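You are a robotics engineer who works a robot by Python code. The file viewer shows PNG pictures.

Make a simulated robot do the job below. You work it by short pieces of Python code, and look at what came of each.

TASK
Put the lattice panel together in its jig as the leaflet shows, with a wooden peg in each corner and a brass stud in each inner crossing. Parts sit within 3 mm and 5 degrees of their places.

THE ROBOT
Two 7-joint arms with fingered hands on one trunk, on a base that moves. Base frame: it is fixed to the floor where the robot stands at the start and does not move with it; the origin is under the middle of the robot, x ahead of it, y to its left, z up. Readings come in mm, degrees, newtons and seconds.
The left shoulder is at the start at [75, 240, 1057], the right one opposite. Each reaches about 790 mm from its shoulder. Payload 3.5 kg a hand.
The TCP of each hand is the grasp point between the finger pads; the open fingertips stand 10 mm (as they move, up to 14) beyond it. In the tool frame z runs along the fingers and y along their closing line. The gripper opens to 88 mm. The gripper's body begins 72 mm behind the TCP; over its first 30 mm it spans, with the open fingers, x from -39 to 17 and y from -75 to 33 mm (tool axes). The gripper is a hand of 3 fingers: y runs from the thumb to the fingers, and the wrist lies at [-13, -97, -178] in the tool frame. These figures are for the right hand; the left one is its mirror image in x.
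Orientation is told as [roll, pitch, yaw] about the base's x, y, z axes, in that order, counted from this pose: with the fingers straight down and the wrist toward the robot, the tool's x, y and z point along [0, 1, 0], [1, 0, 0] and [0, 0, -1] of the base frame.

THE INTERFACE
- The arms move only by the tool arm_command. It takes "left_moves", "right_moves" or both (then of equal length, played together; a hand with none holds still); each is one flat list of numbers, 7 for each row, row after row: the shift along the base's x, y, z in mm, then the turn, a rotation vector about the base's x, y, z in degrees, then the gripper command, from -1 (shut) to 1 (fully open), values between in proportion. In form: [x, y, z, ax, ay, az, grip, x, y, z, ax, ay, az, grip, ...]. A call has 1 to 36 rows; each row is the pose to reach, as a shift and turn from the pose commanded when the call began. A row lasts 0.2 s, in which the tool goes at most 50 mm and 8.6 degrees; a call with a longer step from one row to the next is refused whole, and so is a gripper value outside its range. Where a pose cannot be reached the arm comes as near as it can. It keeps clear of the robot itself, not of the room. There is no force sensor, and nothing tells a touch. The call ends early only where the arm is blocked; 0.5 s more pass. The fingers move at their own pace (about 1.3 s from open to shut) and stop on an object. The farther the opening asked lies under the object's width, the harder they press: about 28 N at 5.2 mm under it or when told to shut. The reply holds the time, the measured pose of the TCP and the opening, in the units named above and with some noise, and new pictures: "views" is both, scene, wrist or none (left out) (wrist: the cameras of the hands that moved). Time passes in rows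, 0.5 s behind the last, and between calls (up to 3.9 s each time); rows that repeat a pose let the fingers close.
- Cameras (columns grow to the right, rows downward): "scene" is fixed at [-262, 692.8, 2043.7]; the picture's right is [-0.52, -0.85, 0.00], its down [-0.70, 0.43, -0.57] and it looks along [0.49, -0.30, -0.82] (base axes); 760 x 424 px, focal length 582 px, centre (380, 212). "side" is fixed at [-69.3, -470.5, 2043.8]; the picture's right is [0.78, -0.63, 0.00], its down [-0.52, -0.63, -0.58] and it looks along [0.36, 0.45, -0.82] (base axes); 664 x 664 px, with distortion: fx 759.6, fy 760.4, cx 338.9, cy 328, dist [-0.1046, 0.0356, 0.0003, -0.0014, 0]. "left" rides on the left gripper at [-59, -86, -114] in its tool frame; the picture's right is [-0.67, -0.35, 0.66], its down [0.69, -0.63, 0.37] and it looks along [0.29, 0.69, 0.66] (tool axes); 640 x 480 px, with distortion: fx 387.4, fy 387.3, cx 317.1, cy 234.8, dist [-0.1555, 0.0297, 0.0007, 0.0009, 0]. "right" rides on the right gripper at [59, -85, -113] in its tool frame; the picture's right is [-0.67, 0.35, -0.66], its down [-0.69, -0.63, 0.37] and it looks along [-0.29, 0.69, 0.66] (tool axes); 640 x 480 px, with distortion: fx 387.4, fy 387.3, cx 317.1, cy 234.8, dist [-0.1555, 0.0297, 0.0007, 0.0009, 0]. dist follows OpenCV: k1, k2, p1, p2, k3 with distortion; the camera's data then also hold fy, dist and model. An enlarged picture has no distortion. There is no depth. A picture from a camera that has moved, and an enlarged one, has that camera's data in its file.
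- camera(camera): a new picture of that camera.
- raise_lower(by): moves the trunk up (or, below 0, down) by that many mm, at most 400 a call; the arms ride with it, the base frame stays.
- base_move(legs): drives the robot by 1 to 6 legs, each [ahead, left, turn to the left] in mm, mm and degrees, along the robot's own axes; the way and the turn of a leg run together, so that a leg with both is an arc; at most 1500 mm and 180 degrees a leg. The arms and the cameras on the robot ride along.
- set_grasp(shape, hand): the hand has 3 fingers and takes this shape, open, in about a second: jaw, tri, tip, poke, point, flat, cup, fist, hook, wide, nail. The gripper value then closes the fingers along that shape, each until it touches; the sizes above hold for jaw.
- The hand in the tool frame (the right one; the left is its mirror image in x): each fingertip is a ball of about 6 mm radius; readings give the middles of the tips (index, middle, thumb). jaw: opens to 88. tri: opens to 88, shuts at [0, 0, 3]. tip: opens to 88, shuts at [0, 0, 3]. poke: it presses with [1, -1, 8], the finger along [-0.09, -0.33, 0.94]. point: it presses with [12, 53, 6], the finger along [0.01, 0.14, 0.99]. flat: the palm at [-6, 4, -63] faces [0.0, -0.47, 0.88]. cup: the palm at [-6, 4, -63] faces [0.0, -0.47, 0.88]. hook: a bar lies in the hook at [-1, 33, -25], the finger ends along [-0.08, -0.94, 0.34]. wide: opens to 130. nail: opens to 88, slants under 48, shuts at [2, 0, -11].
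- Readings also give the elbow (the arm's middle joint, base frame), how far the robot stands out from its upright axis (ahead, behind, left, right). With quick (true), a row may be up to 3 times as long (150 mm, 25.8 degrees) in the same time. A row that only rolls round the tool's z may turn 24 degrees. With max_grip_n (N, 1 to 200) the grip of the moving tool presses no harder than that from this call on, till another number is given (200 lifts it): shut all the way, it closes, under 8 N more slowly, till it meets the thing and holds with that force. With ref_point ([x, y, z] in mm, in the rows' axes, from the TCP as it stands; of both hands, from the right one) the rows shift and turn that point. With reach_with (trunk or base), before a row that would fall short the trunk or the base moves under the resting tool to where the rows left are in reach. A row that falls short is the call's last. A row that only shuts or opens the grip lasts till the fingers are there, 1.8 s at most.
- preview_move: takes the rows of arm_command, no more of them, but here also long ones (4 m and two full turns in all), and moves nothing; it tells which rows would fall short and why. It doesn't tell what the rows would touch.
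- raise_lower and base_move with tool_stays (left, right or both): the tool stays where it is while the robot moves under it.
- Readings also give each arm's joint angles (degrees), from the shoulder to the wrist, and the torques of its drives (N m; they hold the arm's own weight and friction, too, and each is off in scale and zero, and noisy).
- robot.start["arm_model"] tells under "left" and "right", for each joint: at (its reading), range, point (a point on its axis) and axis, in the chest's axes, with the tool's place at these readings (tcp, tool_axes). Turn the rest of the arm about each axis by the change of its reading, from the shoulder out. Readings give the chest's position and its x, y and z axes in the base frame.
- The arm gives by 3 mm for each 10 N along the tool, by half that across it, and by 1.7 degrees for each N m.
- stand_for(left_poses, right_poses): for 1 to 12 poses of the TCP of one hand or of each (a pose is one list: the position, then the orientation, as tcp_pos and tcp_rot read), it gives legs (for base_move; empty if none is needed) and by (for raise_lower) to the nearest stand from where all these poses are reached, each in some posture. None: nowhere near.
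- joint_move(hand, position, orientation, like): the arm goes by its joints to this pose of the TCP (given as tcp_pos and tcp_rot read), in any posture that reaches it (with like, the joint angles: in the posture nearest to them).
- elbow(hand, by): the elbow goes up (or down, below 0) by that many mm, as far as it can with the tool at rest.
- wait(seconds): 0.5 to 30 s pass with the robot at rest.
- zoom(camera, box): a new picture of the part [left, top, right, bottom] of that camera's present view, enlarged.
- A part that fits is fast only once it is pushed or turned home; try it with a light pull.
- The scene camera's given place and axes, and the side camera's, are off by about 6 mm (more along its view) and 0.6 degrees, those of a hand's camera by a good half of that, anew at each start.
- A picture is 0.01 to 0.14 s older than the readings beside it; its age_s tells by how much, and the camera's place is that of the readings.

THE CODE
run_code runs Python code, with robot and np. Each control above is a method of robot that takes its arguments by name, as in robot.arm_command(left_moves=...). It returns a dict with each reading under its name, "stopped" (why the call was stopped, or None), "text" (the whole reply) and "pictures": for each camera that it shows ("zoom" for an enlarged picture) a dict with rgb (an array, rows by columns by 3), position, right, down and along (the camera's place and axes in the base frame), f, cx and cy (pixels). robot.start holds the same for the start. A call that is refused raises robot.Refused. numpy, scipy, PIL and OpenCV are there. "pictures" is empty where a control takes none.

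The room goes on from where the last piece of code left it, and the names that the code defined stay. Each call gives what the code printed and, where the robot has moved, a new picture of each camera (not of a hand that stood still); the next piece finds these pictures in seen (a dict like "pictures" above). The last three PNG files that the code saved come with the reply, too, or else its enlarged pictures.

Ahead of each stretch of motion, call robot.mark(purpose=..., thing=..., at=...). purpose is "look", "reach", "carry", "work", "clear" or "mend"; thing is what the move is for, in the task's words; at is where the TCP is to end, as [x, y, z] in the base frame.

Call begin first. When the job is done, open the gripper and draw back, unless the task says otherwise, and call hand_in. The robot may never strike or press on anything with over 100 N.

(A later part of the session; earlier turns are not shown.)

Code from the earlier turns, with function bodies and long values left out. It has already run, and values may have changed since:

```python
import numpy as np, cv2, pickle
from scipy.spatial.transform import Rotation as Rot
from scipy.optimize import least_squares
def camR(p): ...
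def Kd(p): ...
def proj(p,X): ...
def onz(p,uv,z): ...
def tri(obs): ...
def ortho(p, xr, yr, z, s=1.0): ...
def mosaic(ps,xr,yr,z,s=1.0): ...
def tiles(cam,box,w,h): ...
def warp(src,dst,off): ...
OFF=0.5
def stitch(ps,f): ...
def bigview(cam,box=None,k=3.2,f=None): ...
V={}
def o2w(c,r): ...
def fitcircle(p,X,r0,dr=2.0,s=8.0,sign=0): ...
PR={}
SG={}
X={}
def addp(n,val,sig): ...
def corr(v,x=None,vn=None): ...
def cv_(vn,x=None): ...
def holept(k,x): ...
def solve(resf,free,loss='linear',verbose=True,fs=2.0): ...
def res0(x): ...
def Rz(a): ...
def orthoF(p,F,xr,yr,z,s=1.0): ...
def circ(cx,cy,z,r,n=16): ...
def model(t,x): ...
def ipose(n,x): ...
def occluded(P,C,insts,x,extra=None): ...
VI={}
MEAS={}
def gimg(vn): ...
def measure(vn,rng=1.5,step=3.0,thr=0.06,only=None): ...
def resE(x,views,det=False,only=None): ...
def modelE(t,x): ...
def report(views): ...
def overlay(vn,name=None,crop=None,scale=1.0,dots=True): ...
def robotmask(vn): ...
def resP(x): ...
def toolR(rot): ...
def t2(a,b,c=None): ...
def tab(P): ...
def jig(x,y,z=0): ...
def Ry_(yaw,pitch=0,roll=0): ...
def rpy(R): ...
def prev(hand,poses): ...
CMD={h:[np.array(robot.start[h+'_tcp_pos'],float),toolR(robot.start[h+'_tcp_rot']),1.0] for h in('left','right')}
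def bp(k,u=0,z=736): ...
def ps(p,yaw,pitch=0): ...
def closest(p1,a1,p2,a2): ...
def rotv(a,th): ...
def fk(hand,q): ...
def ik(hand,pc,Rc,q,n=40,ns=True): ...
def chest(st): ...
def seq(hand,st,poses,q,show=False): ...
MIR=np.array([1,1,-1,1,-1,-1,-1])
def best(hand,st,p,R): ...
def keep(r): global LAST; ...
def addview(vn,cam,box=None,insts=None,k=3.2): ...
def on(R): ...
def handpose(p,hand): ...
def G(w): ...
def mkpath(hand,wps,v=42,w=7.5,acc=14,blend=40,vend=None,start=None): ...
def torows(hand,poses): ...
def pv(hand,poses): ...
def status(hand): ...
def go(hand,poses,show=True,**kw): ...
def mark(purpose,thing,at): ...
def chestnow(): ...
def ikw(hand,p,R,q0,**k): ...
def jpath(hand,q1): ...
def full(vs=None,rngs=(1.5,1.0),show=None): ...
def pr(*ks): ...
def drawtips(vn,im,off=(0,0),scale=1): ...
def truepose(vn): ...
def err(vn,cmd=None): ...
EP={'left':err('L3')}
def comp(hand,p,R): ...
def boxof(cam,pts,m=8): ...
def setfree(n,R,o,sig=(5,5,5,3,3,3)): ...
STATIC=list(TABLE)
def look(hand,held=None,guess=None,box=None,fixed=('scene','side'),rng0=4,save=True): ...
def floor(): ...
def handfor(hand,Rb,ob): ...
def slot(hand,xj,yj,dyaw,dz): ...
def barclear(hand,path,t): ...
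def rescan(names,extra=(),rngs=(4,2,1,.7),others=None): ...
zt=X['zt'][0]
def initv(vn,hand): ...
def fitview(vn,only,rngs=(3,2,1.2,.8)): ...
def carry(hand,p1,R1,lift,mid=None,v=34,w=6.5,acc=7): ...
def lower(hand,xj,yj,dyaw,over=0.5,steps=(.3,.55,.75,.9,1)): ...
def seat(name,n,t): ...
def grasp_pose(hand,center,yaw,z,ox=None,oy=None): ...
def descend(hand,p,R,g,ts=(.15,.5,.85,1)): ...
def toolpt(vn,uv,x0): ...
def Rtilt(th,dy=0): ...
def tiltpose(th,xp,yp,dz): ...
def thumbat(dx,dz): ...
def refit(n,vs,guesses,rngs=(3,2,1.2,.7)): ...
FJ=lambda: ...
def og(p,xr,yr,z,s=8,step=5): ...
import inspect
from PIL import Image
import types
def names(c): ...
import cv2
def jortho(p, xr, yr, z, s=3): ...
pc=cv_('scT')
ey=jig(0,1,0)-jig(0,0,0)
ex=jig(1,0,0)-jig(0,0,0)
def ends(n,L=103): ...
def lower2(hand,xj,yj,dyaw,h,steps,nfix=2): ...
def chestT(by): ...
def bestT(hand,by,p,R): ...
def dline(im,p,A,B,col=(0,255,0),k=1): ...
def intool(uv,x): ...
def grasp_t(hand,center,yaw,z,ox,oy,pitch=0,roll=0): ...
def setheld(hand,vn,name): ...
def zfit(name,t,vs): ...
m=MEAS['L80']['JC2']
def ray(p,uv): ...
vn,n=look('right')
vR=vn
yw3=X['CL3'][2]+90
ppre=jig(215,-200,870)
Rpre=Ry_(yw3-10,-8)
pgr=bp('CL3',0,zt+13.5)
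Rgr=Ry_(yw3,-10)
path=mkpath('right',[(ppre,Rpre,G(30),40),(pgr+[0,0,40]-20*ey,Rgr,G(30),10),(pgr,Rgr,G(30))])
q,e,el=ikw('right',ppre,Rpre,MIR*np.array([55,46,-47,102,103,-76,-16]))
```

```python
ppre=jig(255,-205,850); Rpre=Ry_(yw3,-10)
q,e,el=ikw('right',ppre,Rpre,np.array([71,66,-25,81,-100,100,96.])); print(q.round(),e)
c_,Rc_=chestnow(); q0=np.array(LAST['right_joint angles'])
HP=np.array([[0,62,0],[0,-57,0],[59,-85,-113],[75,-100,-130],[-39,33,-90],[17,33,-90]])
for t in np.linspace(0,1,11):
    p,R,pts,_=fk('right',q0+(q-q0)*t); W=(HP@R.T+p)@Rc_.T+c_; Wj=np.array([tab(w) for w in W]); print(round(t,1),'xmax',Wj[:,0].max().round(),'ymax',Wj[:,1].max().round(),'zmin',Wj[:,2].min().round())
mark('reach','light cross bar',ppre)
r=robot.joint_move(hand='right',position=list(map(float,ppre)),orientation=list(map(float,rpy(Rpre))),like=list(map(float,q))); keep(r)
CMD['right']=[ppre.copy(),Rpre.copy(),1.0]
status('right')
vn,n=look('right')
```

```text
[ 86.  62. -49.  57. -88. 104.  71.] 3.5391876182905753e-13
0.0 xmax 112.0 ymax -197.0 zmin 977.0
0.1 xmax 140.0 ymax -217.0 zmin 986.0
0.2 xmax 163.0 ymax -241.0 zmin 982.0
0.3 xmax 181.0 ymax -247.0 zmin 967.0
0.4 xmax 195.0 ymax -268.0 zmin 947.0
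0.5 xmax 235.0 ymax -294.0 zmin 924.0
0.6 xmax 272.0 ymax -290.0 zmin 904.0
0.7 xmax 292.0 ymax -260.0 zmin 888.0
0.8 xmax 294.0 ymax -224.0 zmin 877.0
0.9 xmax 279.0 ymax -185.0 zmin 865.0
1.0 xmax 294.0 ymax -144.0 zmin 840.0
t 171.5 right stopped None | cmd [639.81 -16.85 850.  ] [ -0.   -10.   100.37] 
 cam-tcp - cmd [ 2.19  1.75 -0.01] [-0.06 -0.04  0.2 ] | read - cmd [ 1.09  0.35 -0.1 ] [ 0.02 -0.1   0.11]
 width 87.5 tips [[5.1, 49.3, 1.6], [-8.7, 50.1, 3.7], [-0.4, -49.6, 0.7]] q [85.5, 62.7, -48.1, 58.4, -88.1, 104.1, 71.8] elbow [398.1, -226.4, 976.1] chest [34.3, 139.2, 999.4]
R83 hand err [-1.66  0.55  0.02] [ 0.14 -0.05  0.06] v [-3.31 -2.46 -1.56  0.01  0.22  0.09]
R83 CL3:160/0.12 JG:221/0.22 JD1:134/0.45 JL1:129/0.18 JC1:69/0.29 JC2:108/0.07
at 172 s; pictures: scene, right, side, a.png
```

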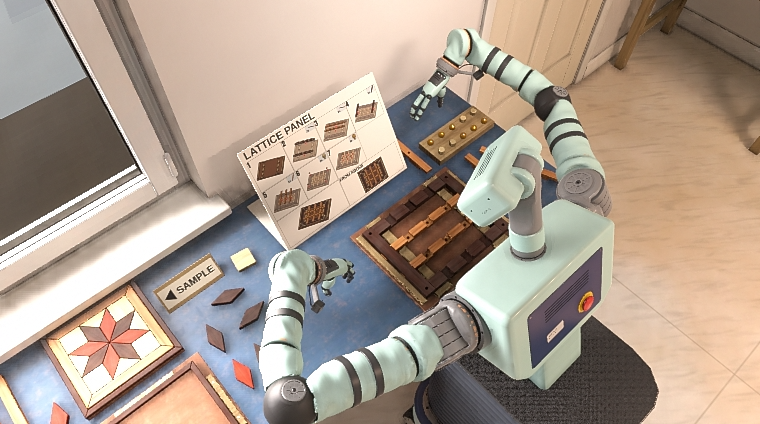

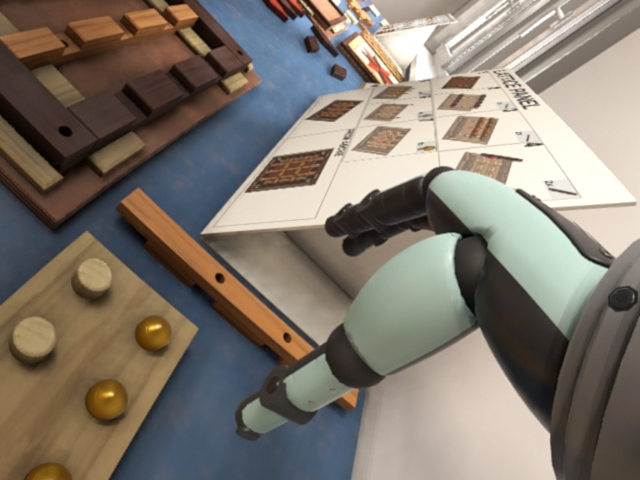

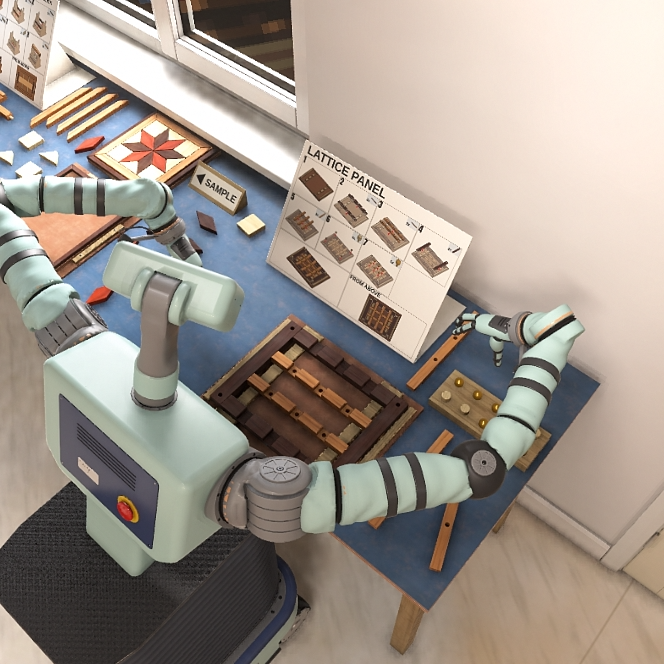

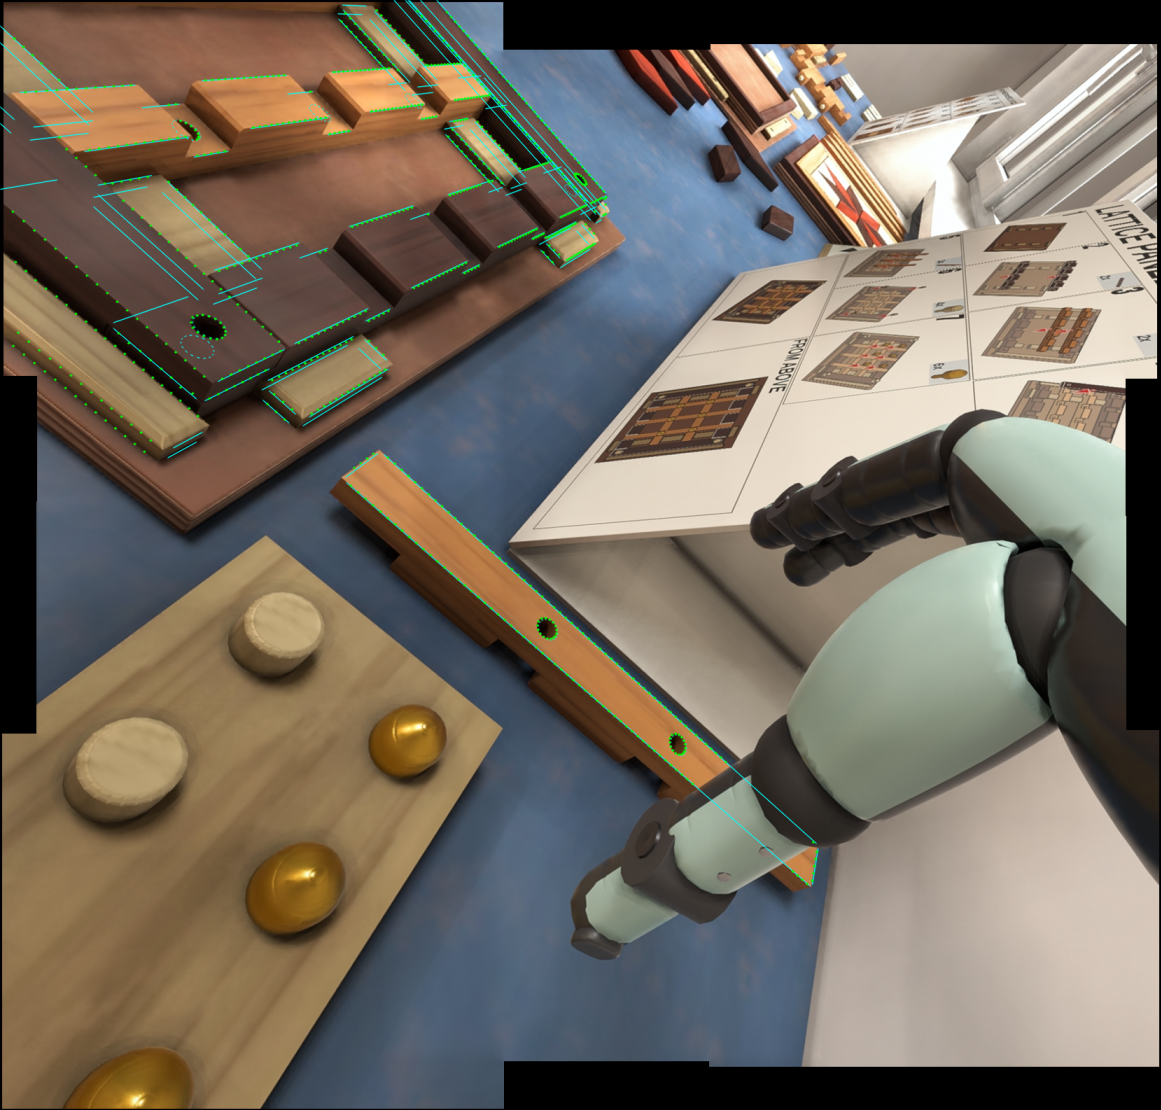

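```python
print(V['L0']['rgb'].shape,V['L0']['f'],V['L0'].get('tips'),V['R83']['rgb'].shape,V['R83']['f'],V['R83']['tips'])
def toolcam(vn,x=None):
    # camera in the tool frame (mount only)
    v=V[vn]; h=v['cam']; p,R=handpose(v,h); c=corr(v,x)
    o=dict(c); o['position']=R.T@(c['position']-p)
    for k in('right','down','along'): o[k]=R.T@np.array(c[k])
    return o
def toolview(vn,x0,s=8,yr=(-75,75),zr=(-70,15),mirror=False,x=None):
    c=toolcam(vn,x); ys=np.arange(yr[0],yr[1],1/s); zs=np.arange(zr[0],zr[1],1/s); Z,Y=np.meshgrid(zs,ys,indexing='ij')
    W=np.stack([np.full_like(Y,x0),Y,Z],-1); uv=(proj(c,W)-OFF).astype(np.float32)
    return cv2.remap(V[vn]['rgb'],uv[...,0],uv[...,1],cv2.INTER_CUBIC)
a=toolview('L0',-10); b=toolview('R83',10)
print(toolcam('L0')['position'],toolcam('R83')['position'])
ga=cv2.cvtColor(a,cv2.COLOR_RGB2GRAY); gb=cv2.cvtColor(b,cv2.COLOR_RGB2GRAY)
Image.fromarray(np.vstack([a,b])).save('a.png')
ea=cv2.Canny(cv2.GaussianBlur(ga,(0,0),1.5),10,30); o=b.copy(); o[ea>0]=(255,0,0); Image.fromarray(o).save('b.png')
```

```text
(1354, 1467, 3) 1091.4 None (1586, 1658, 3) 1061.4 [[  5.1  49.3   1.6]
 [ -8.7  50.1   3.7]
 [ -0.4 -49.6   0.7]]
[ -59.02  -83.83 -109.32] [  62.9   -93.59 -118.27]
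at 172 s; pictures: a.png, b.png
```

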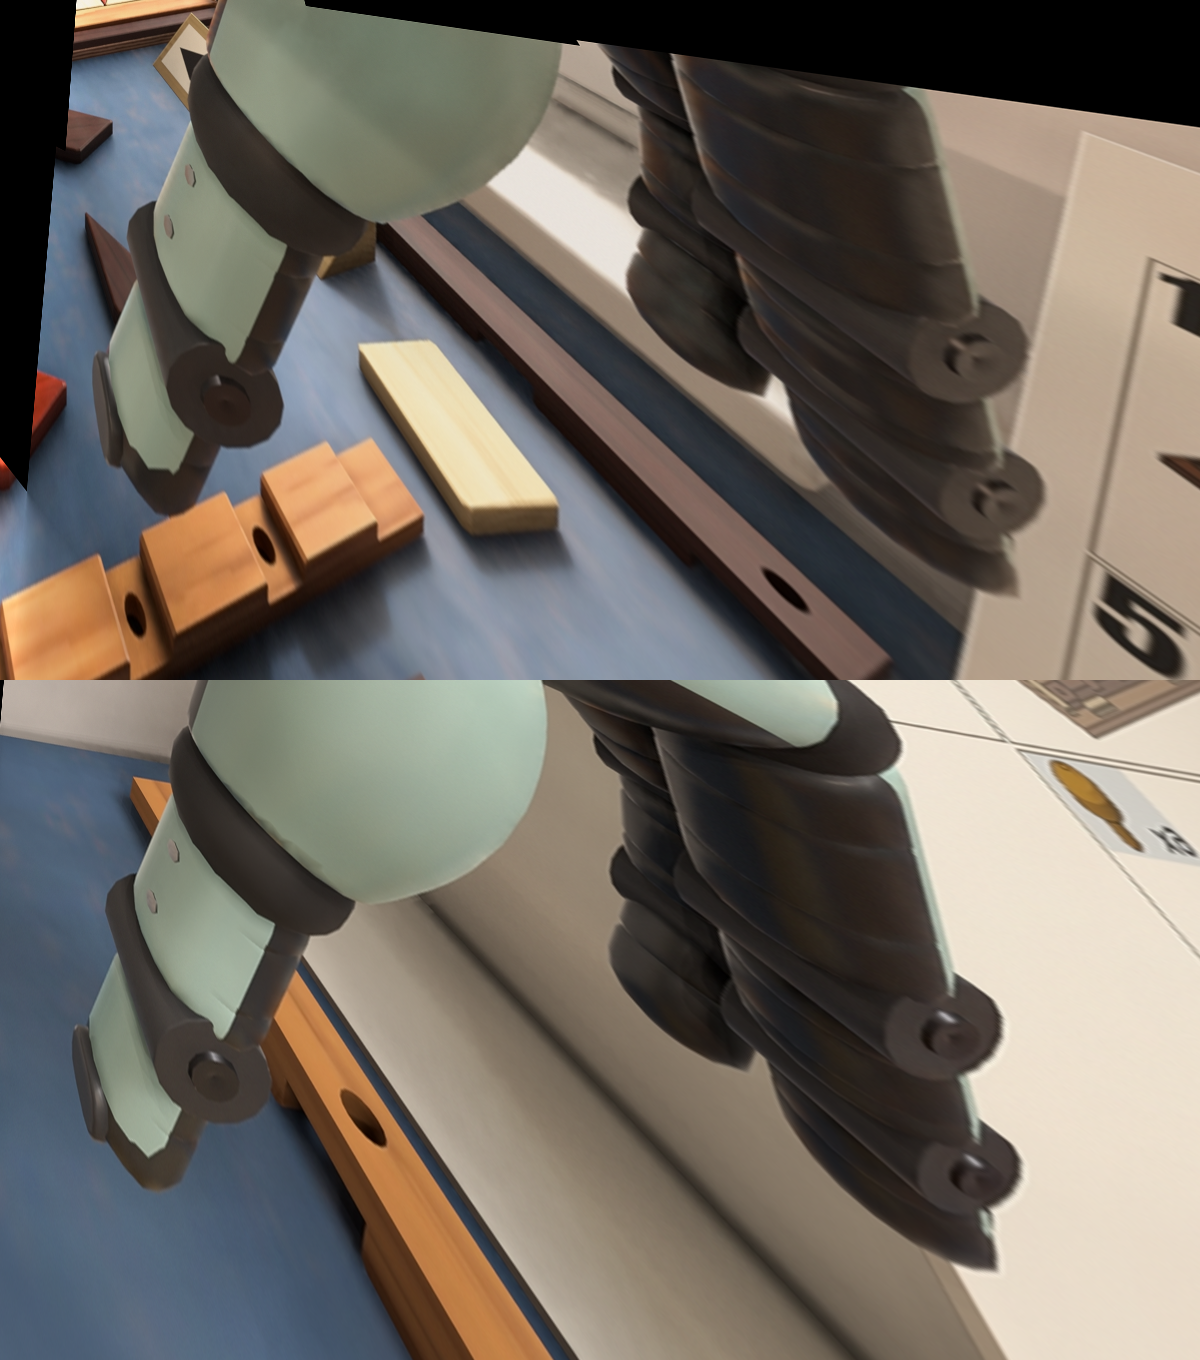

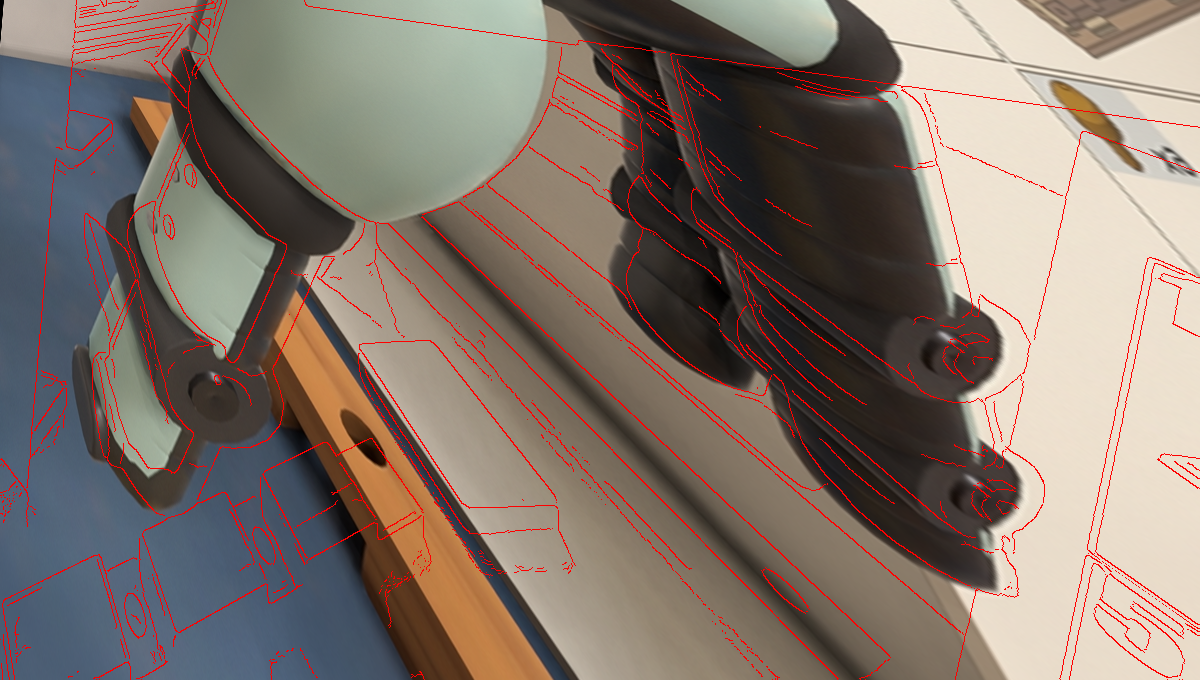

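```python
feat=[((226,400),(213,395),9),((968,354),(944,354),12),((993,496),(969,497),11.5),((190,175),(174,172),4),((168,226),(152,222),4),((1018,596),(997,591),7)]
cl=toolcam('L0'); cr=toolcam('R83')
P3=[];UV=[]
for l,r_,xd in feat:
    A=np.array([-10,-75+l[0]/8,-70+l[1]/8]); d=A-cl['position']; P=cl['position']+d*(-xd-cl['position'][0])/d[0]; P3.append(P*[-1,1,1])
    UV.append(proj(cr,np.array([10,-75+r_[0]/8,-70+r_[1]/8])))
P3=np.array(P3);UV=np.array(UV)
def rf(d):
    x=dict(X); x['cam_right']=X['cam_right']+np.r_[d,0,0,0]
    return np.r_[((proj(toolcam('R83',x),P3)-UV)/2).ravel(),d/[3,3,3]]
s_=least_squares(rf,np.zeros(3)); print(s_.x,s_.fun.round(1),np.sqrt(np.diag(np.linalg.inv(s_.jac.T@s_.jac))))
old=X['cam_right'].copy(); X['cam_right']=old+np.r_[s_.x,0,0,0]
for v in('R81','R83'): X['v_'+v][:3]-=s_.x
print(toolcam('R83')['position'])
for v in('R81','R83'): print(v,truepose(v)[0]-V[v]['tcp'][0],Rot.from_matrix(truepose(v)[1]@V[v]['tcp'][1].T).as_rotvec(degrees=True))
for v in('L47','L50','L52','L56','L63','L66','L76','L80'): print(v,truepose(v)[0]-V[v]['tcp'][0])
EP['right']=err('R83'); print(EP['right'])
Image.fromarray(toolview('R83',10)).save('a.png')
```

```text
[ 0.48 -1.58 -0.71] [-0.4 -0.1  0.3  0.2  1.2 -0.3 -0.1 -0.  -0.3 -0.1 -0.   0.5  0.2 -0.5 -0.2] [0.1  0.16 0.44]
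[  63.87  -92.92 -119.64]
R81 [ 0.61 -1.16  0.06] [-0.17 -0.06  0.07]
R83 [-1.72 -0.03 -1.34] [ 0.12  0.05 -0.06]
L47 [-0.69 -1.49  0.78]
L50 [-0.76  0.56 -0.01]
L52 [-0.84 -2.2  -0.65]
L56 [ 0.09 -0.22  0.01]
L63 [-0.84 -0.99  0.32]
L66 [-0.53 -3.05  0.22]
L76 [-0.49 -2.3  -0.4 ]
L80 [-1.48 -2.04  1.7 ]
(array([-0.63,  0.32, -1.44]), array([ 0.14, -0.05,  0.06]))
at 172 s; pictures: a.png
```

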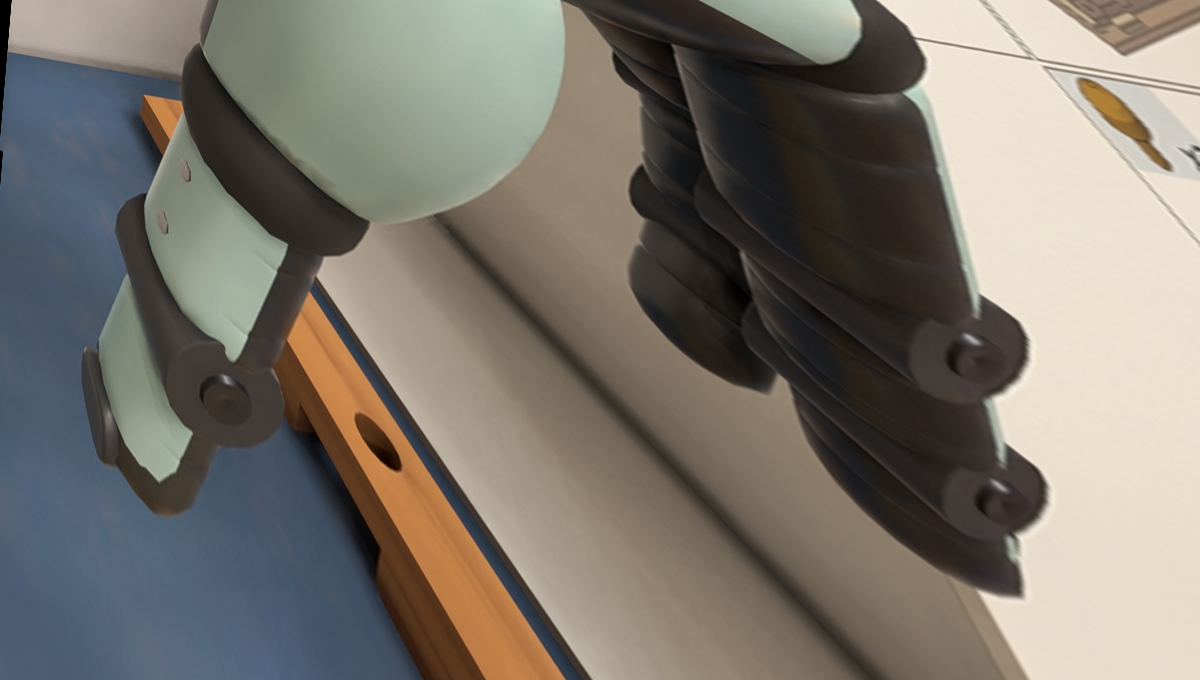

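```python
ph,Rh_=grasp_t('right',bp('CL3'),yw3,zt+36,-1.9,2.5,-10)
path=mkpath('right',[(jig(275,-168,782),Rh_,G(32),25),(ph,Rh_,G(32))],v=30,acc=10)
path=[(p,R,G(32)) for p,R,g in path]
ok=pv('right',path); print(ok,[tab(p[0]).round() for p in path])
if ok=='every row is in reach':
    mark('reach','light cross bar',ph)
    go('right',path)
    vn,n=look('right')
```

```text
every row is in reach [array([ 257., -202.,  844.]), array([ 261., -195.,  831.]), array([ 267., -183.,  810.]), array([ 273., -168.,  786.]), array([ 276., -150.,  770.]), array([ 277., -137.,  762.]), array([ 278., -133.,  759.])]
NOTE ["right joints allow a turn about the tool's z of: [60.0, -20.0]"]
t 173.3 right stopped None | cmd [648.92  58.51 758.98] [  0.08  -9.87 100.3 ] 
 cam-tcp - cmd [ 0.45  0.91 -0.19] [0.21 0.01 0.23] | read - cmd [-1.52  0.49 -1.08] [ 0.14 -0.05  0.18]
 width 32.6 tips [[6.2, 20.9, 2.7], [-8.4, 22.3, 3.8], [-0.5, -21.9, 2.1]] q [82.1, 49.6, -49.5, 52.6, -89.3, 92.3, 74.3] elbow [413.1, -173.4, 928.8] chest [34.4, 139.5, 999.4]
R84 hand err [-1.05  0.    0.22] [-0.12  0.08  0.37] v [-0.06 -1.2  -1.1  -0.08 -0.35 -0.06]
R84 CL3:157/0.03 JG:74/0.83 JD1:44/0.17 JC1:6/0.28
at 173 s; pictures: scene, right, side, a.png
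```

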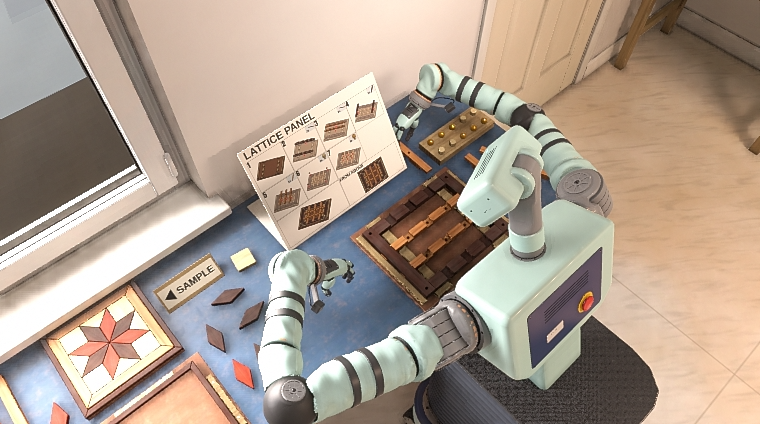

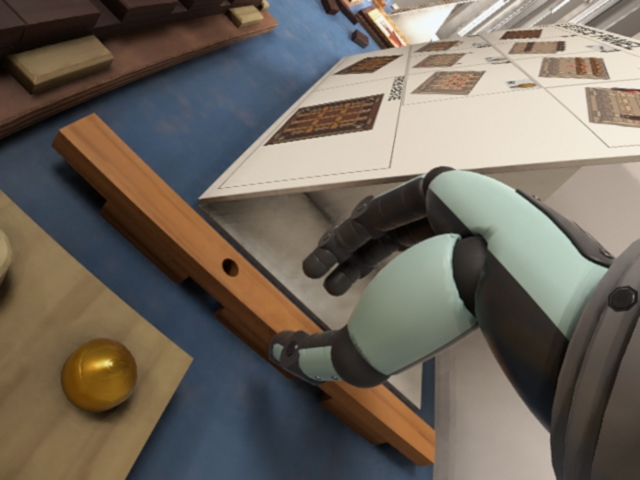

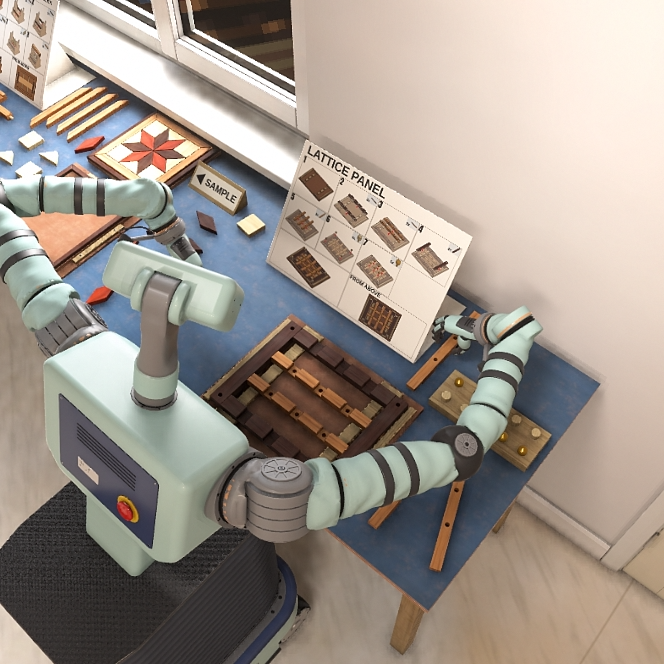

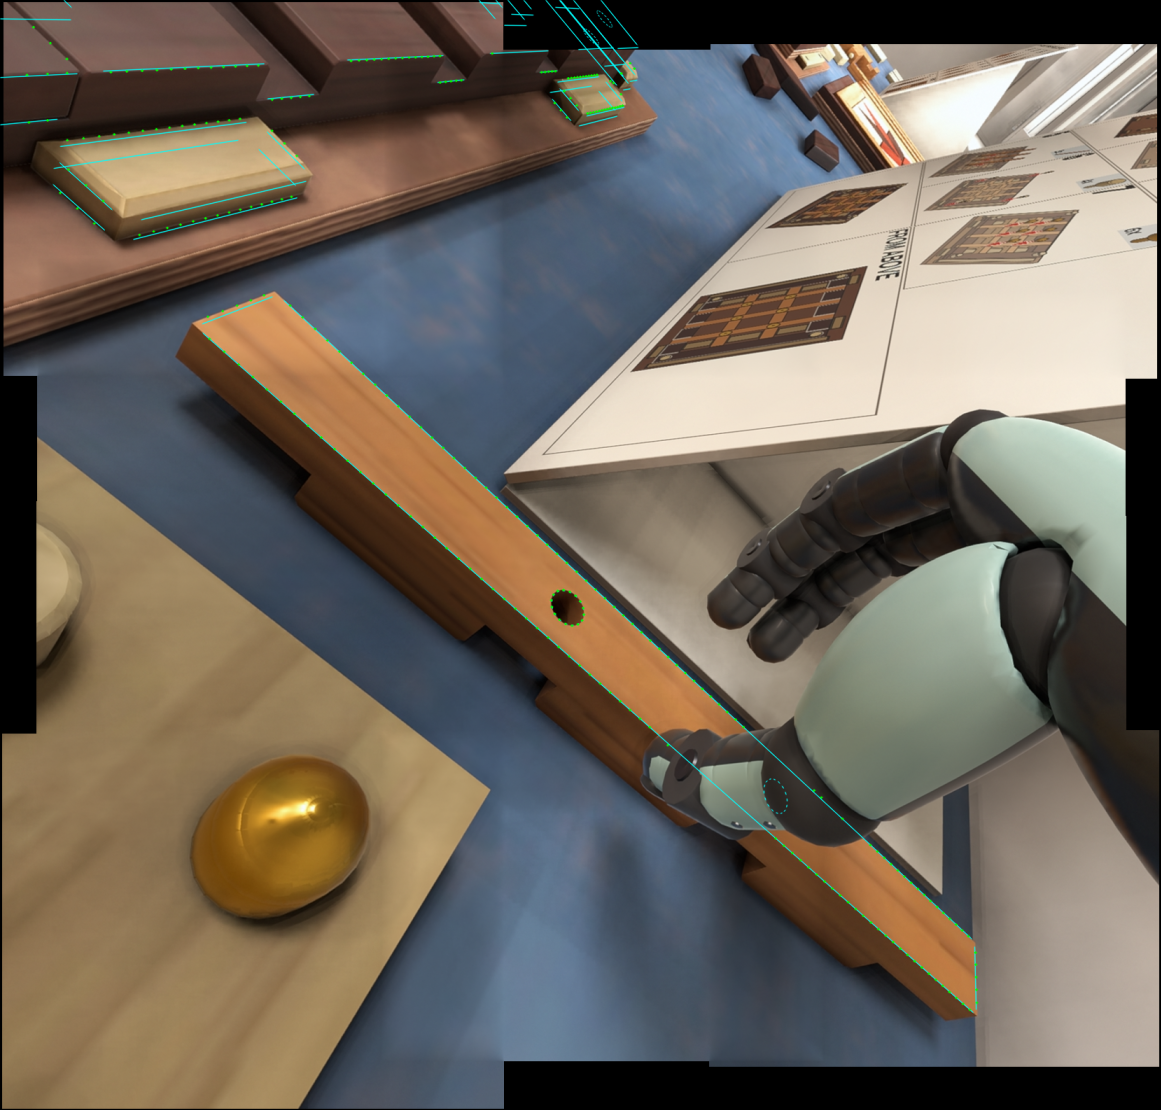

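```python
pg,Rg=grasp_t('right',bp('CL3'),yw3,zt+14.6,-1.9,0.5,-7.5)
path=descend('right',pg,Rg,G(32),ts=(.2,.55,.85,1))
ok=pv('right',path); print(ok)
mark('reach','light cross bar',pg)
go('right',path+[(pg,Rg,-1)],max_grip_n=10)
vs=rescan(['CL3'])
vn,n=look('right',save=False); STATIC.remove('CL3')
setheld('right',vn,'CL3')
overlay(vn,'a.png',scale=.6)
```

```text
every row is in reach
NOTE ["right joints allow a turn about the tool's z of: [60.0, -20.0]"]
t 175.8 right stopped None | cmd [648.99  60.79 735.92] [ -0.1   -7.6  100.01] 
 cam-tcp - cmd [1.   1.36 0.03] [-0.21 -0.01  0.21] | read - cmd [0.11 0.41 0.38] [-0.2  -0.03  0.19]
 width 14.9 tips [[4.8, 12.8, 2.3], [-9.0, 13.5, 4.2], [-0.2, -15.4, 1.9]] q [81.4, 48.5, -50.0, 53.0, -91.7, 90.4, 75.9] elbow [416.7, -171.1, 916.2] chest [34.9, 139.1, 995.4]
CL3 [650.04  60.3    8.6 ] moved [ 0.32 -1.32 -1.77] jig [ 279.12 -131.01  721.54]
scene85 CL3:101/0.17
side85 CL3:140/0.08
R86 hand err [-0.55  0.65 -0.65] [-0.48  0.02  0.3 ] v [-1.02 -0.83 -0.34 -0.09 -0.27 -0.08]
R86 CL3:154/0.07 JG:51/0.08
held [-1.37 -3.1  13.45] [[-1.   -0.03  0.  ]
 [-0.03  0.99  0.12]
 [-0.    0.12 -0.99]]
at 176 s; pictures: scene, right, side, a.png
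```

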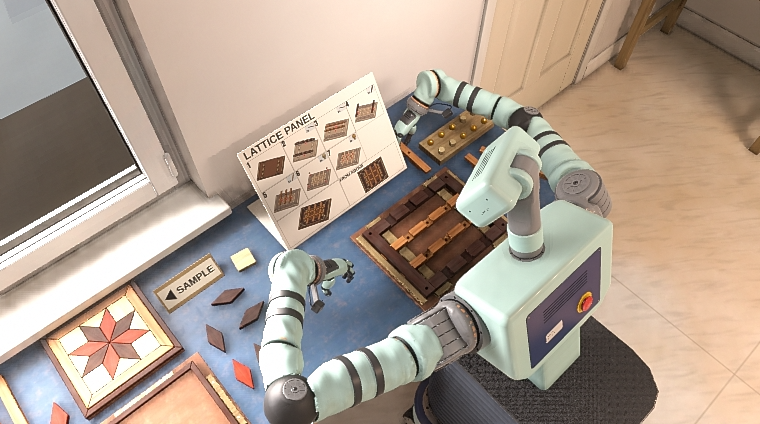

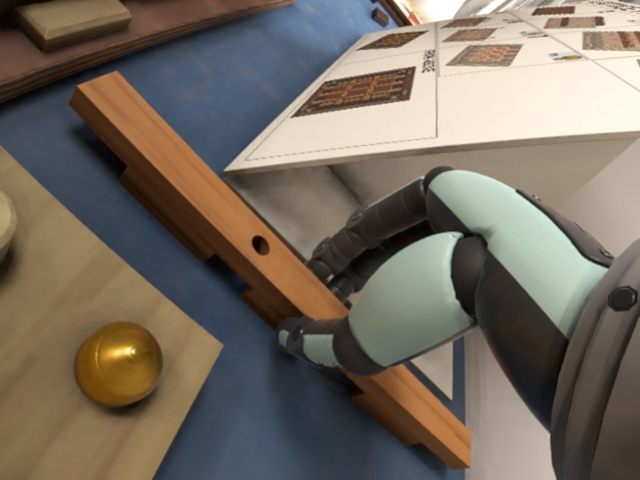

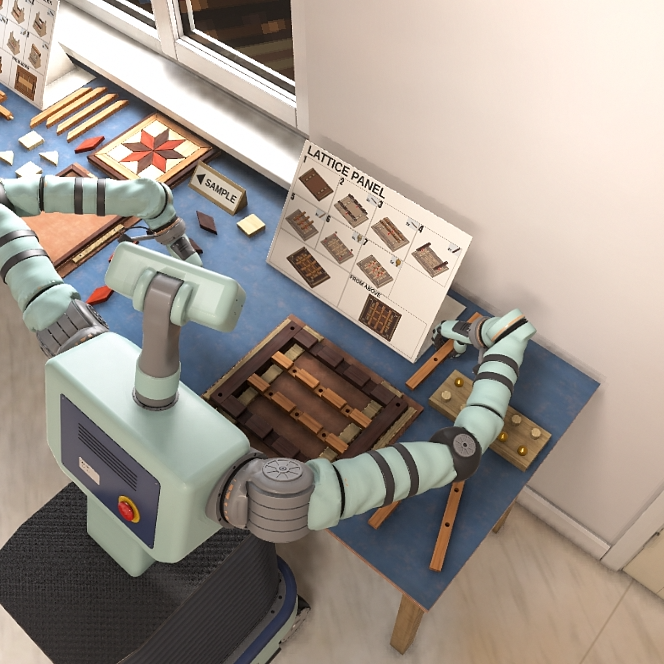

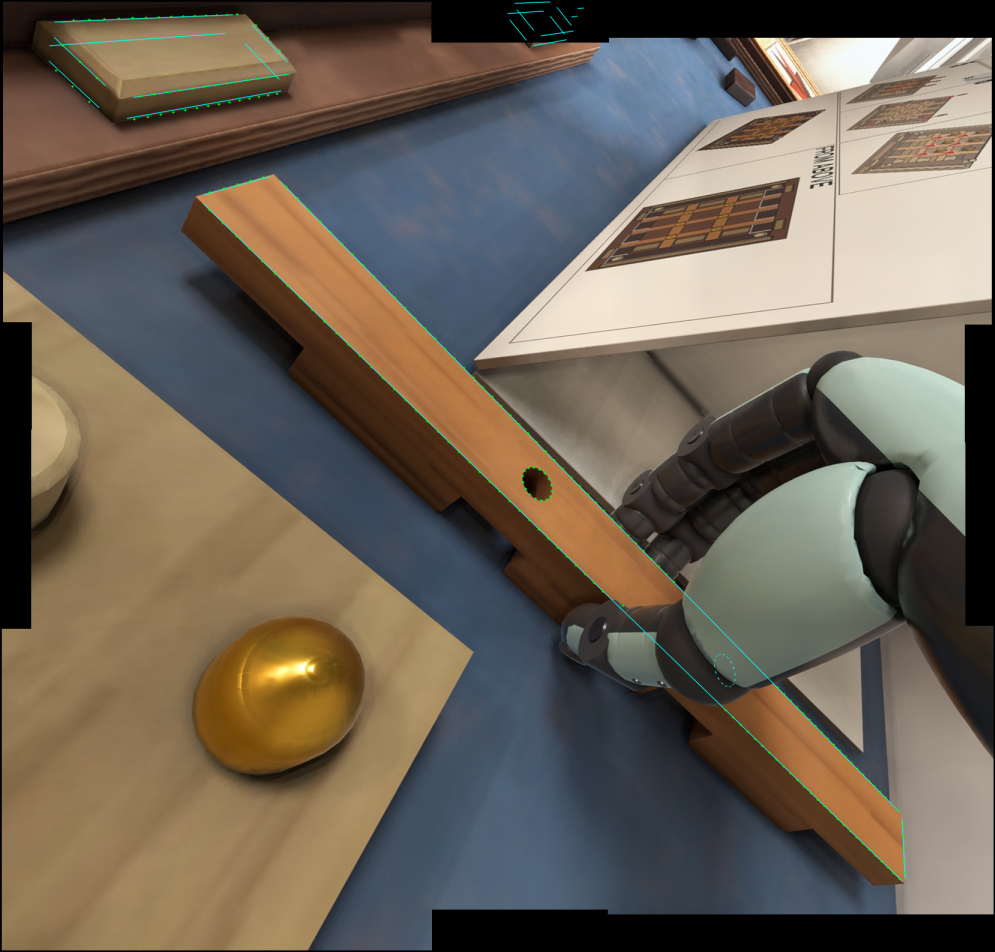

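```python
pa,Ra,_=CMD['right']; zc=pa[2]+56
p1,R1=slot('right',0,70.2,0,14)
path=mkpath('right',[(pa+[0,0,10]-8*ey,Ra,-1,6),(pa+[0,0,56]-24*ey-6*ex,Ra,-1,18),(jig(30,-150,zc),R1,-1,80),(np.r_[p1[:2],zc],R1,-1,16),(p1,R1,-1)],v=34,w=6.5,acc=7)
barclear('right',path,'CL'); ok=pv('right',path); print(ok,len(path))
q=np.array(LAST['right_joint angles'])
for p,R,g in path[::3]+path[-1:]:
    q,e,el=ikw('right',p,R,q); print(q.round(),round(e,1),tab(el).round())
```

```text
[ 278. -134.  740.] x 159.0 400.0 y -150.0 -120.0 z 726.0
[ 278. -140.  751.] x 159.0 399.0 y -156.0 -127.0 z 736.0
[ 275. -146.  768.] x 156.0 397.0 y -162.0 -133.0 z 754.0
[ 265. -153.  790.] x 147.0 387.0 y -169.0 -140.0 z 776.0
[ 234. -154.  792.] x 115.0 355.0 y -169.0 -141.0 z 778.0
[ 200. -153.  792.] x 81.0 322.0 y -168.0 -141.0 z 778.0
[ 167. -152.  792.] x 48.0 288.0 y -167.0 -141.0 z 778.0
[ 133. -152.  792.] x 14.0 254.0 y -166.0 -141.0 z 778.0
[  99. -151.  792.] x -19.0 221.0 y -164.0 -140.0 z 778.0
[  67. -143.  792.] x -51.0 188.0 y -156.0 -133.0 z 778.0
[  40. -123.  792.] x -78.0 162.0 y -136.0 -114.0 z 778.0
[ 24. -94. 792.] x -94.0 146.0 y -106.0 -85.0 z 778.0
[ 18. -61. 792.] x -101.0 139.0 y -73.0 -52.0 z 778.0
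[ 13. -28. 792.] x -106.0 134.0 y -40.0 -19.0 z 778.0
[  8.   5. 792.] x -110.0 130.0 y -7.0 14.0 z 778.0
[  4.  36. 792.] x -115.0 125.0 y 24.0 46.0 z 778.0
[  0.  61. 791.] x -118.0 122.0 y 49.0 70.0 z 777.0
[ -1.  71. 778.] x -119.0 120.0 y 59.0 80.0 z 764.0
[ -1.  71. 767.] x -119.0 120.0 y 59.0 80.0 z 753.0
[ -1.  71. 762.] x -119.0 120.0 y 59.0 80.0 z 748.0
every row is in reach 20
[ 84.  50. -57.  52. -85.  88.  75.] 0.0 [  10. -316.  930.]
[ 87.  58. -59.  60. -81.  90.  78.] 0.0 [  -1. -345.  960.]
[ 74.  74. -52.  94. -77.  77.  95.] 0.0 [ -69. -416.  964.]
[ 59.  86. -42. 119. -76.  65. 106.] 0.0 [-131. -454.  979.]
[ 61.  76. -41. 132. -95.  62. 134.] 0.0 [-100. -435.  941.]
[  61.   46.  -36.  132. -127.   86.  146.] 0.0 [ -45. -337.  837.]
[  60.   38.  -40.  129. -136.   88.  146.] 0.0 [ -44. -301.  808.]
[  59.   38.  -41.  129. -136.   87.  146.] 0.0 [ -47. -302.  805.]
at 176 s; pictures: scene, side
```

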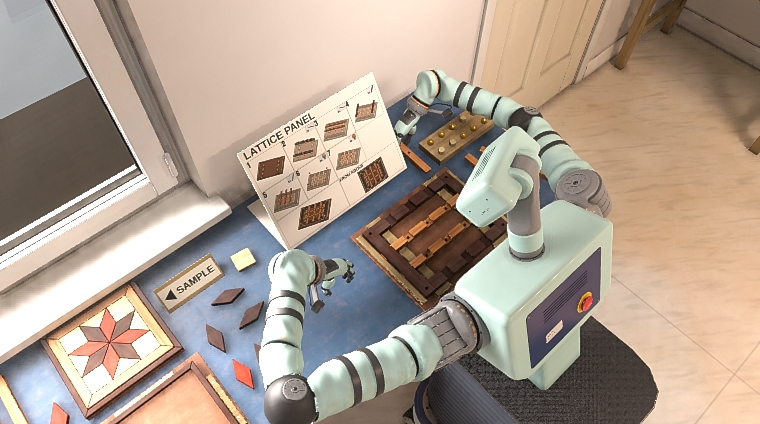

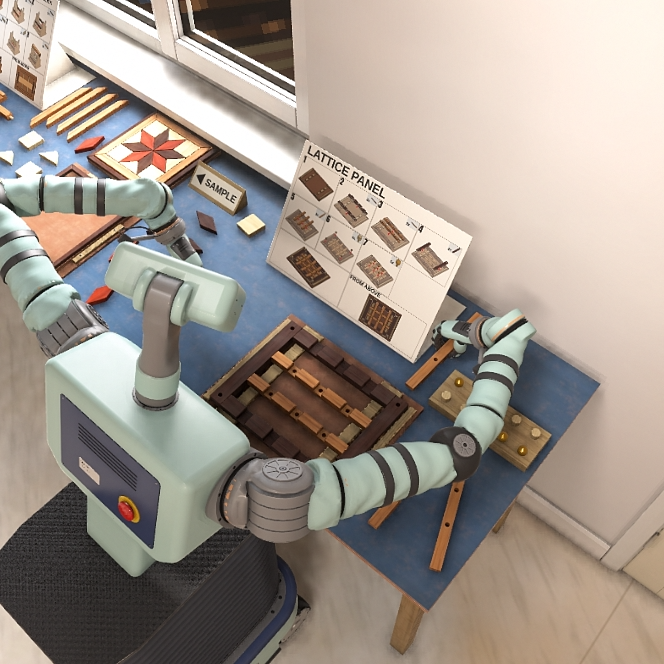

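```python
pmid=jig(60,-145,zc)
pathA=mkpath('right',[(pa+[0,0,10]-8*ey,Ra,-1,6),(pa+[0,0,56]-24*ey-6*ex,Ra,-1,18),(pmid,R1,-1)],v=34,w=6.5,acc=8)
mark('carry','light cross bar',p1)
go('right',pathA,show=False)
r=robot.raise_lower(by=115,tool_stays='both'); keep(r); print(r['stopped'],r['chest position'],r['trunk travel left (down, up)'])
for h in('left','right'):
    p_,R_=handpose(robot.camera(camera=h)['pictures'][h],h); print(h,p_-CMD[h][0],rpy(R_)-rpy(CMD[h][1]))
pathB=mkpath('right',[(np.r_[p1[:2],zc],R1,-1,16),(p1,R1,-1)],v=34,w=6.5,acc=7)
ok=pv('right',pathB); print(ok)
if ok=='every row is in reach':
    go('right',pathB)
    vn,n=look('right','CL3'); ends(n,105)
```

```text
NOTE ["right joints allow a turn about the tool's z of: [40.0, -230.0]"]
None [-20.0, 127.8, 1127.1] [-205.0, 250.0]
left [-0.33 -0.33 -2.39] [-0.1  -0.2   0.37]
right [ 1.96  0.59 -0.38] [-0.02 -0.04 -0.1 ]
every row is in reach
NOTE ["right joints allow a turn about the tool's z of: [30.0, -270.0]"]
t 184.2 right stopped None | cmd [337.82 207.68 762.48] [ -0.12  -7.6  101.92] 
 cam-tcp - cmd [1.52 1.84 1.93] [ 0.16  0.07 -0.05] | read - cmd [0.38 1.22 0.82] [ 0.12 -0.06 -0.03]
 width 14.7 tips [[4.8, 12.8, 2.3], [-9.0, 13.5, 4.2], [-1.2, -14.4, 2.2]] q [50.1, 37.7, -60.5, 105.5, -123.1, 57.3, 136.1] elbow [303.8, -185.2, 944.2] chest [-19.2, 130.0, 1126.1]
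R87 hand err [-0.49  1.31  0.81] [ 0.21 -0.03  0.02] v [-2.37 -0.76 -0.08  0.04  0.05 -0.11]
 joint: hand err [-0.47  1.25  0.78] [ 0.24 -0.01  0.03]
CL3_87 [339.32 208.23 749.56   2.5    0.98  12.13] in jig [  0.58  71.09 749.56] yaw-J 1.63 | in hand [-1.74 -2.94 13.44] [-89.96   1.17  -5.33]
R87 JG:42/0.21 JD2:37/0.15 JD1:17/0.08 JL1:35/0.15 JL2:86/0.14 JC2:135/0.07 CL3_87:160/0.02
scene87 CL3_87:144/0.05
side87 CL3_87:117/0.09
 u -105 [-104.36   68.11  751.34]
 u 105 [105.53  74.08 747.77]
at 184 s; pictures: scene, right, side, a.png, b.png, c.png
```

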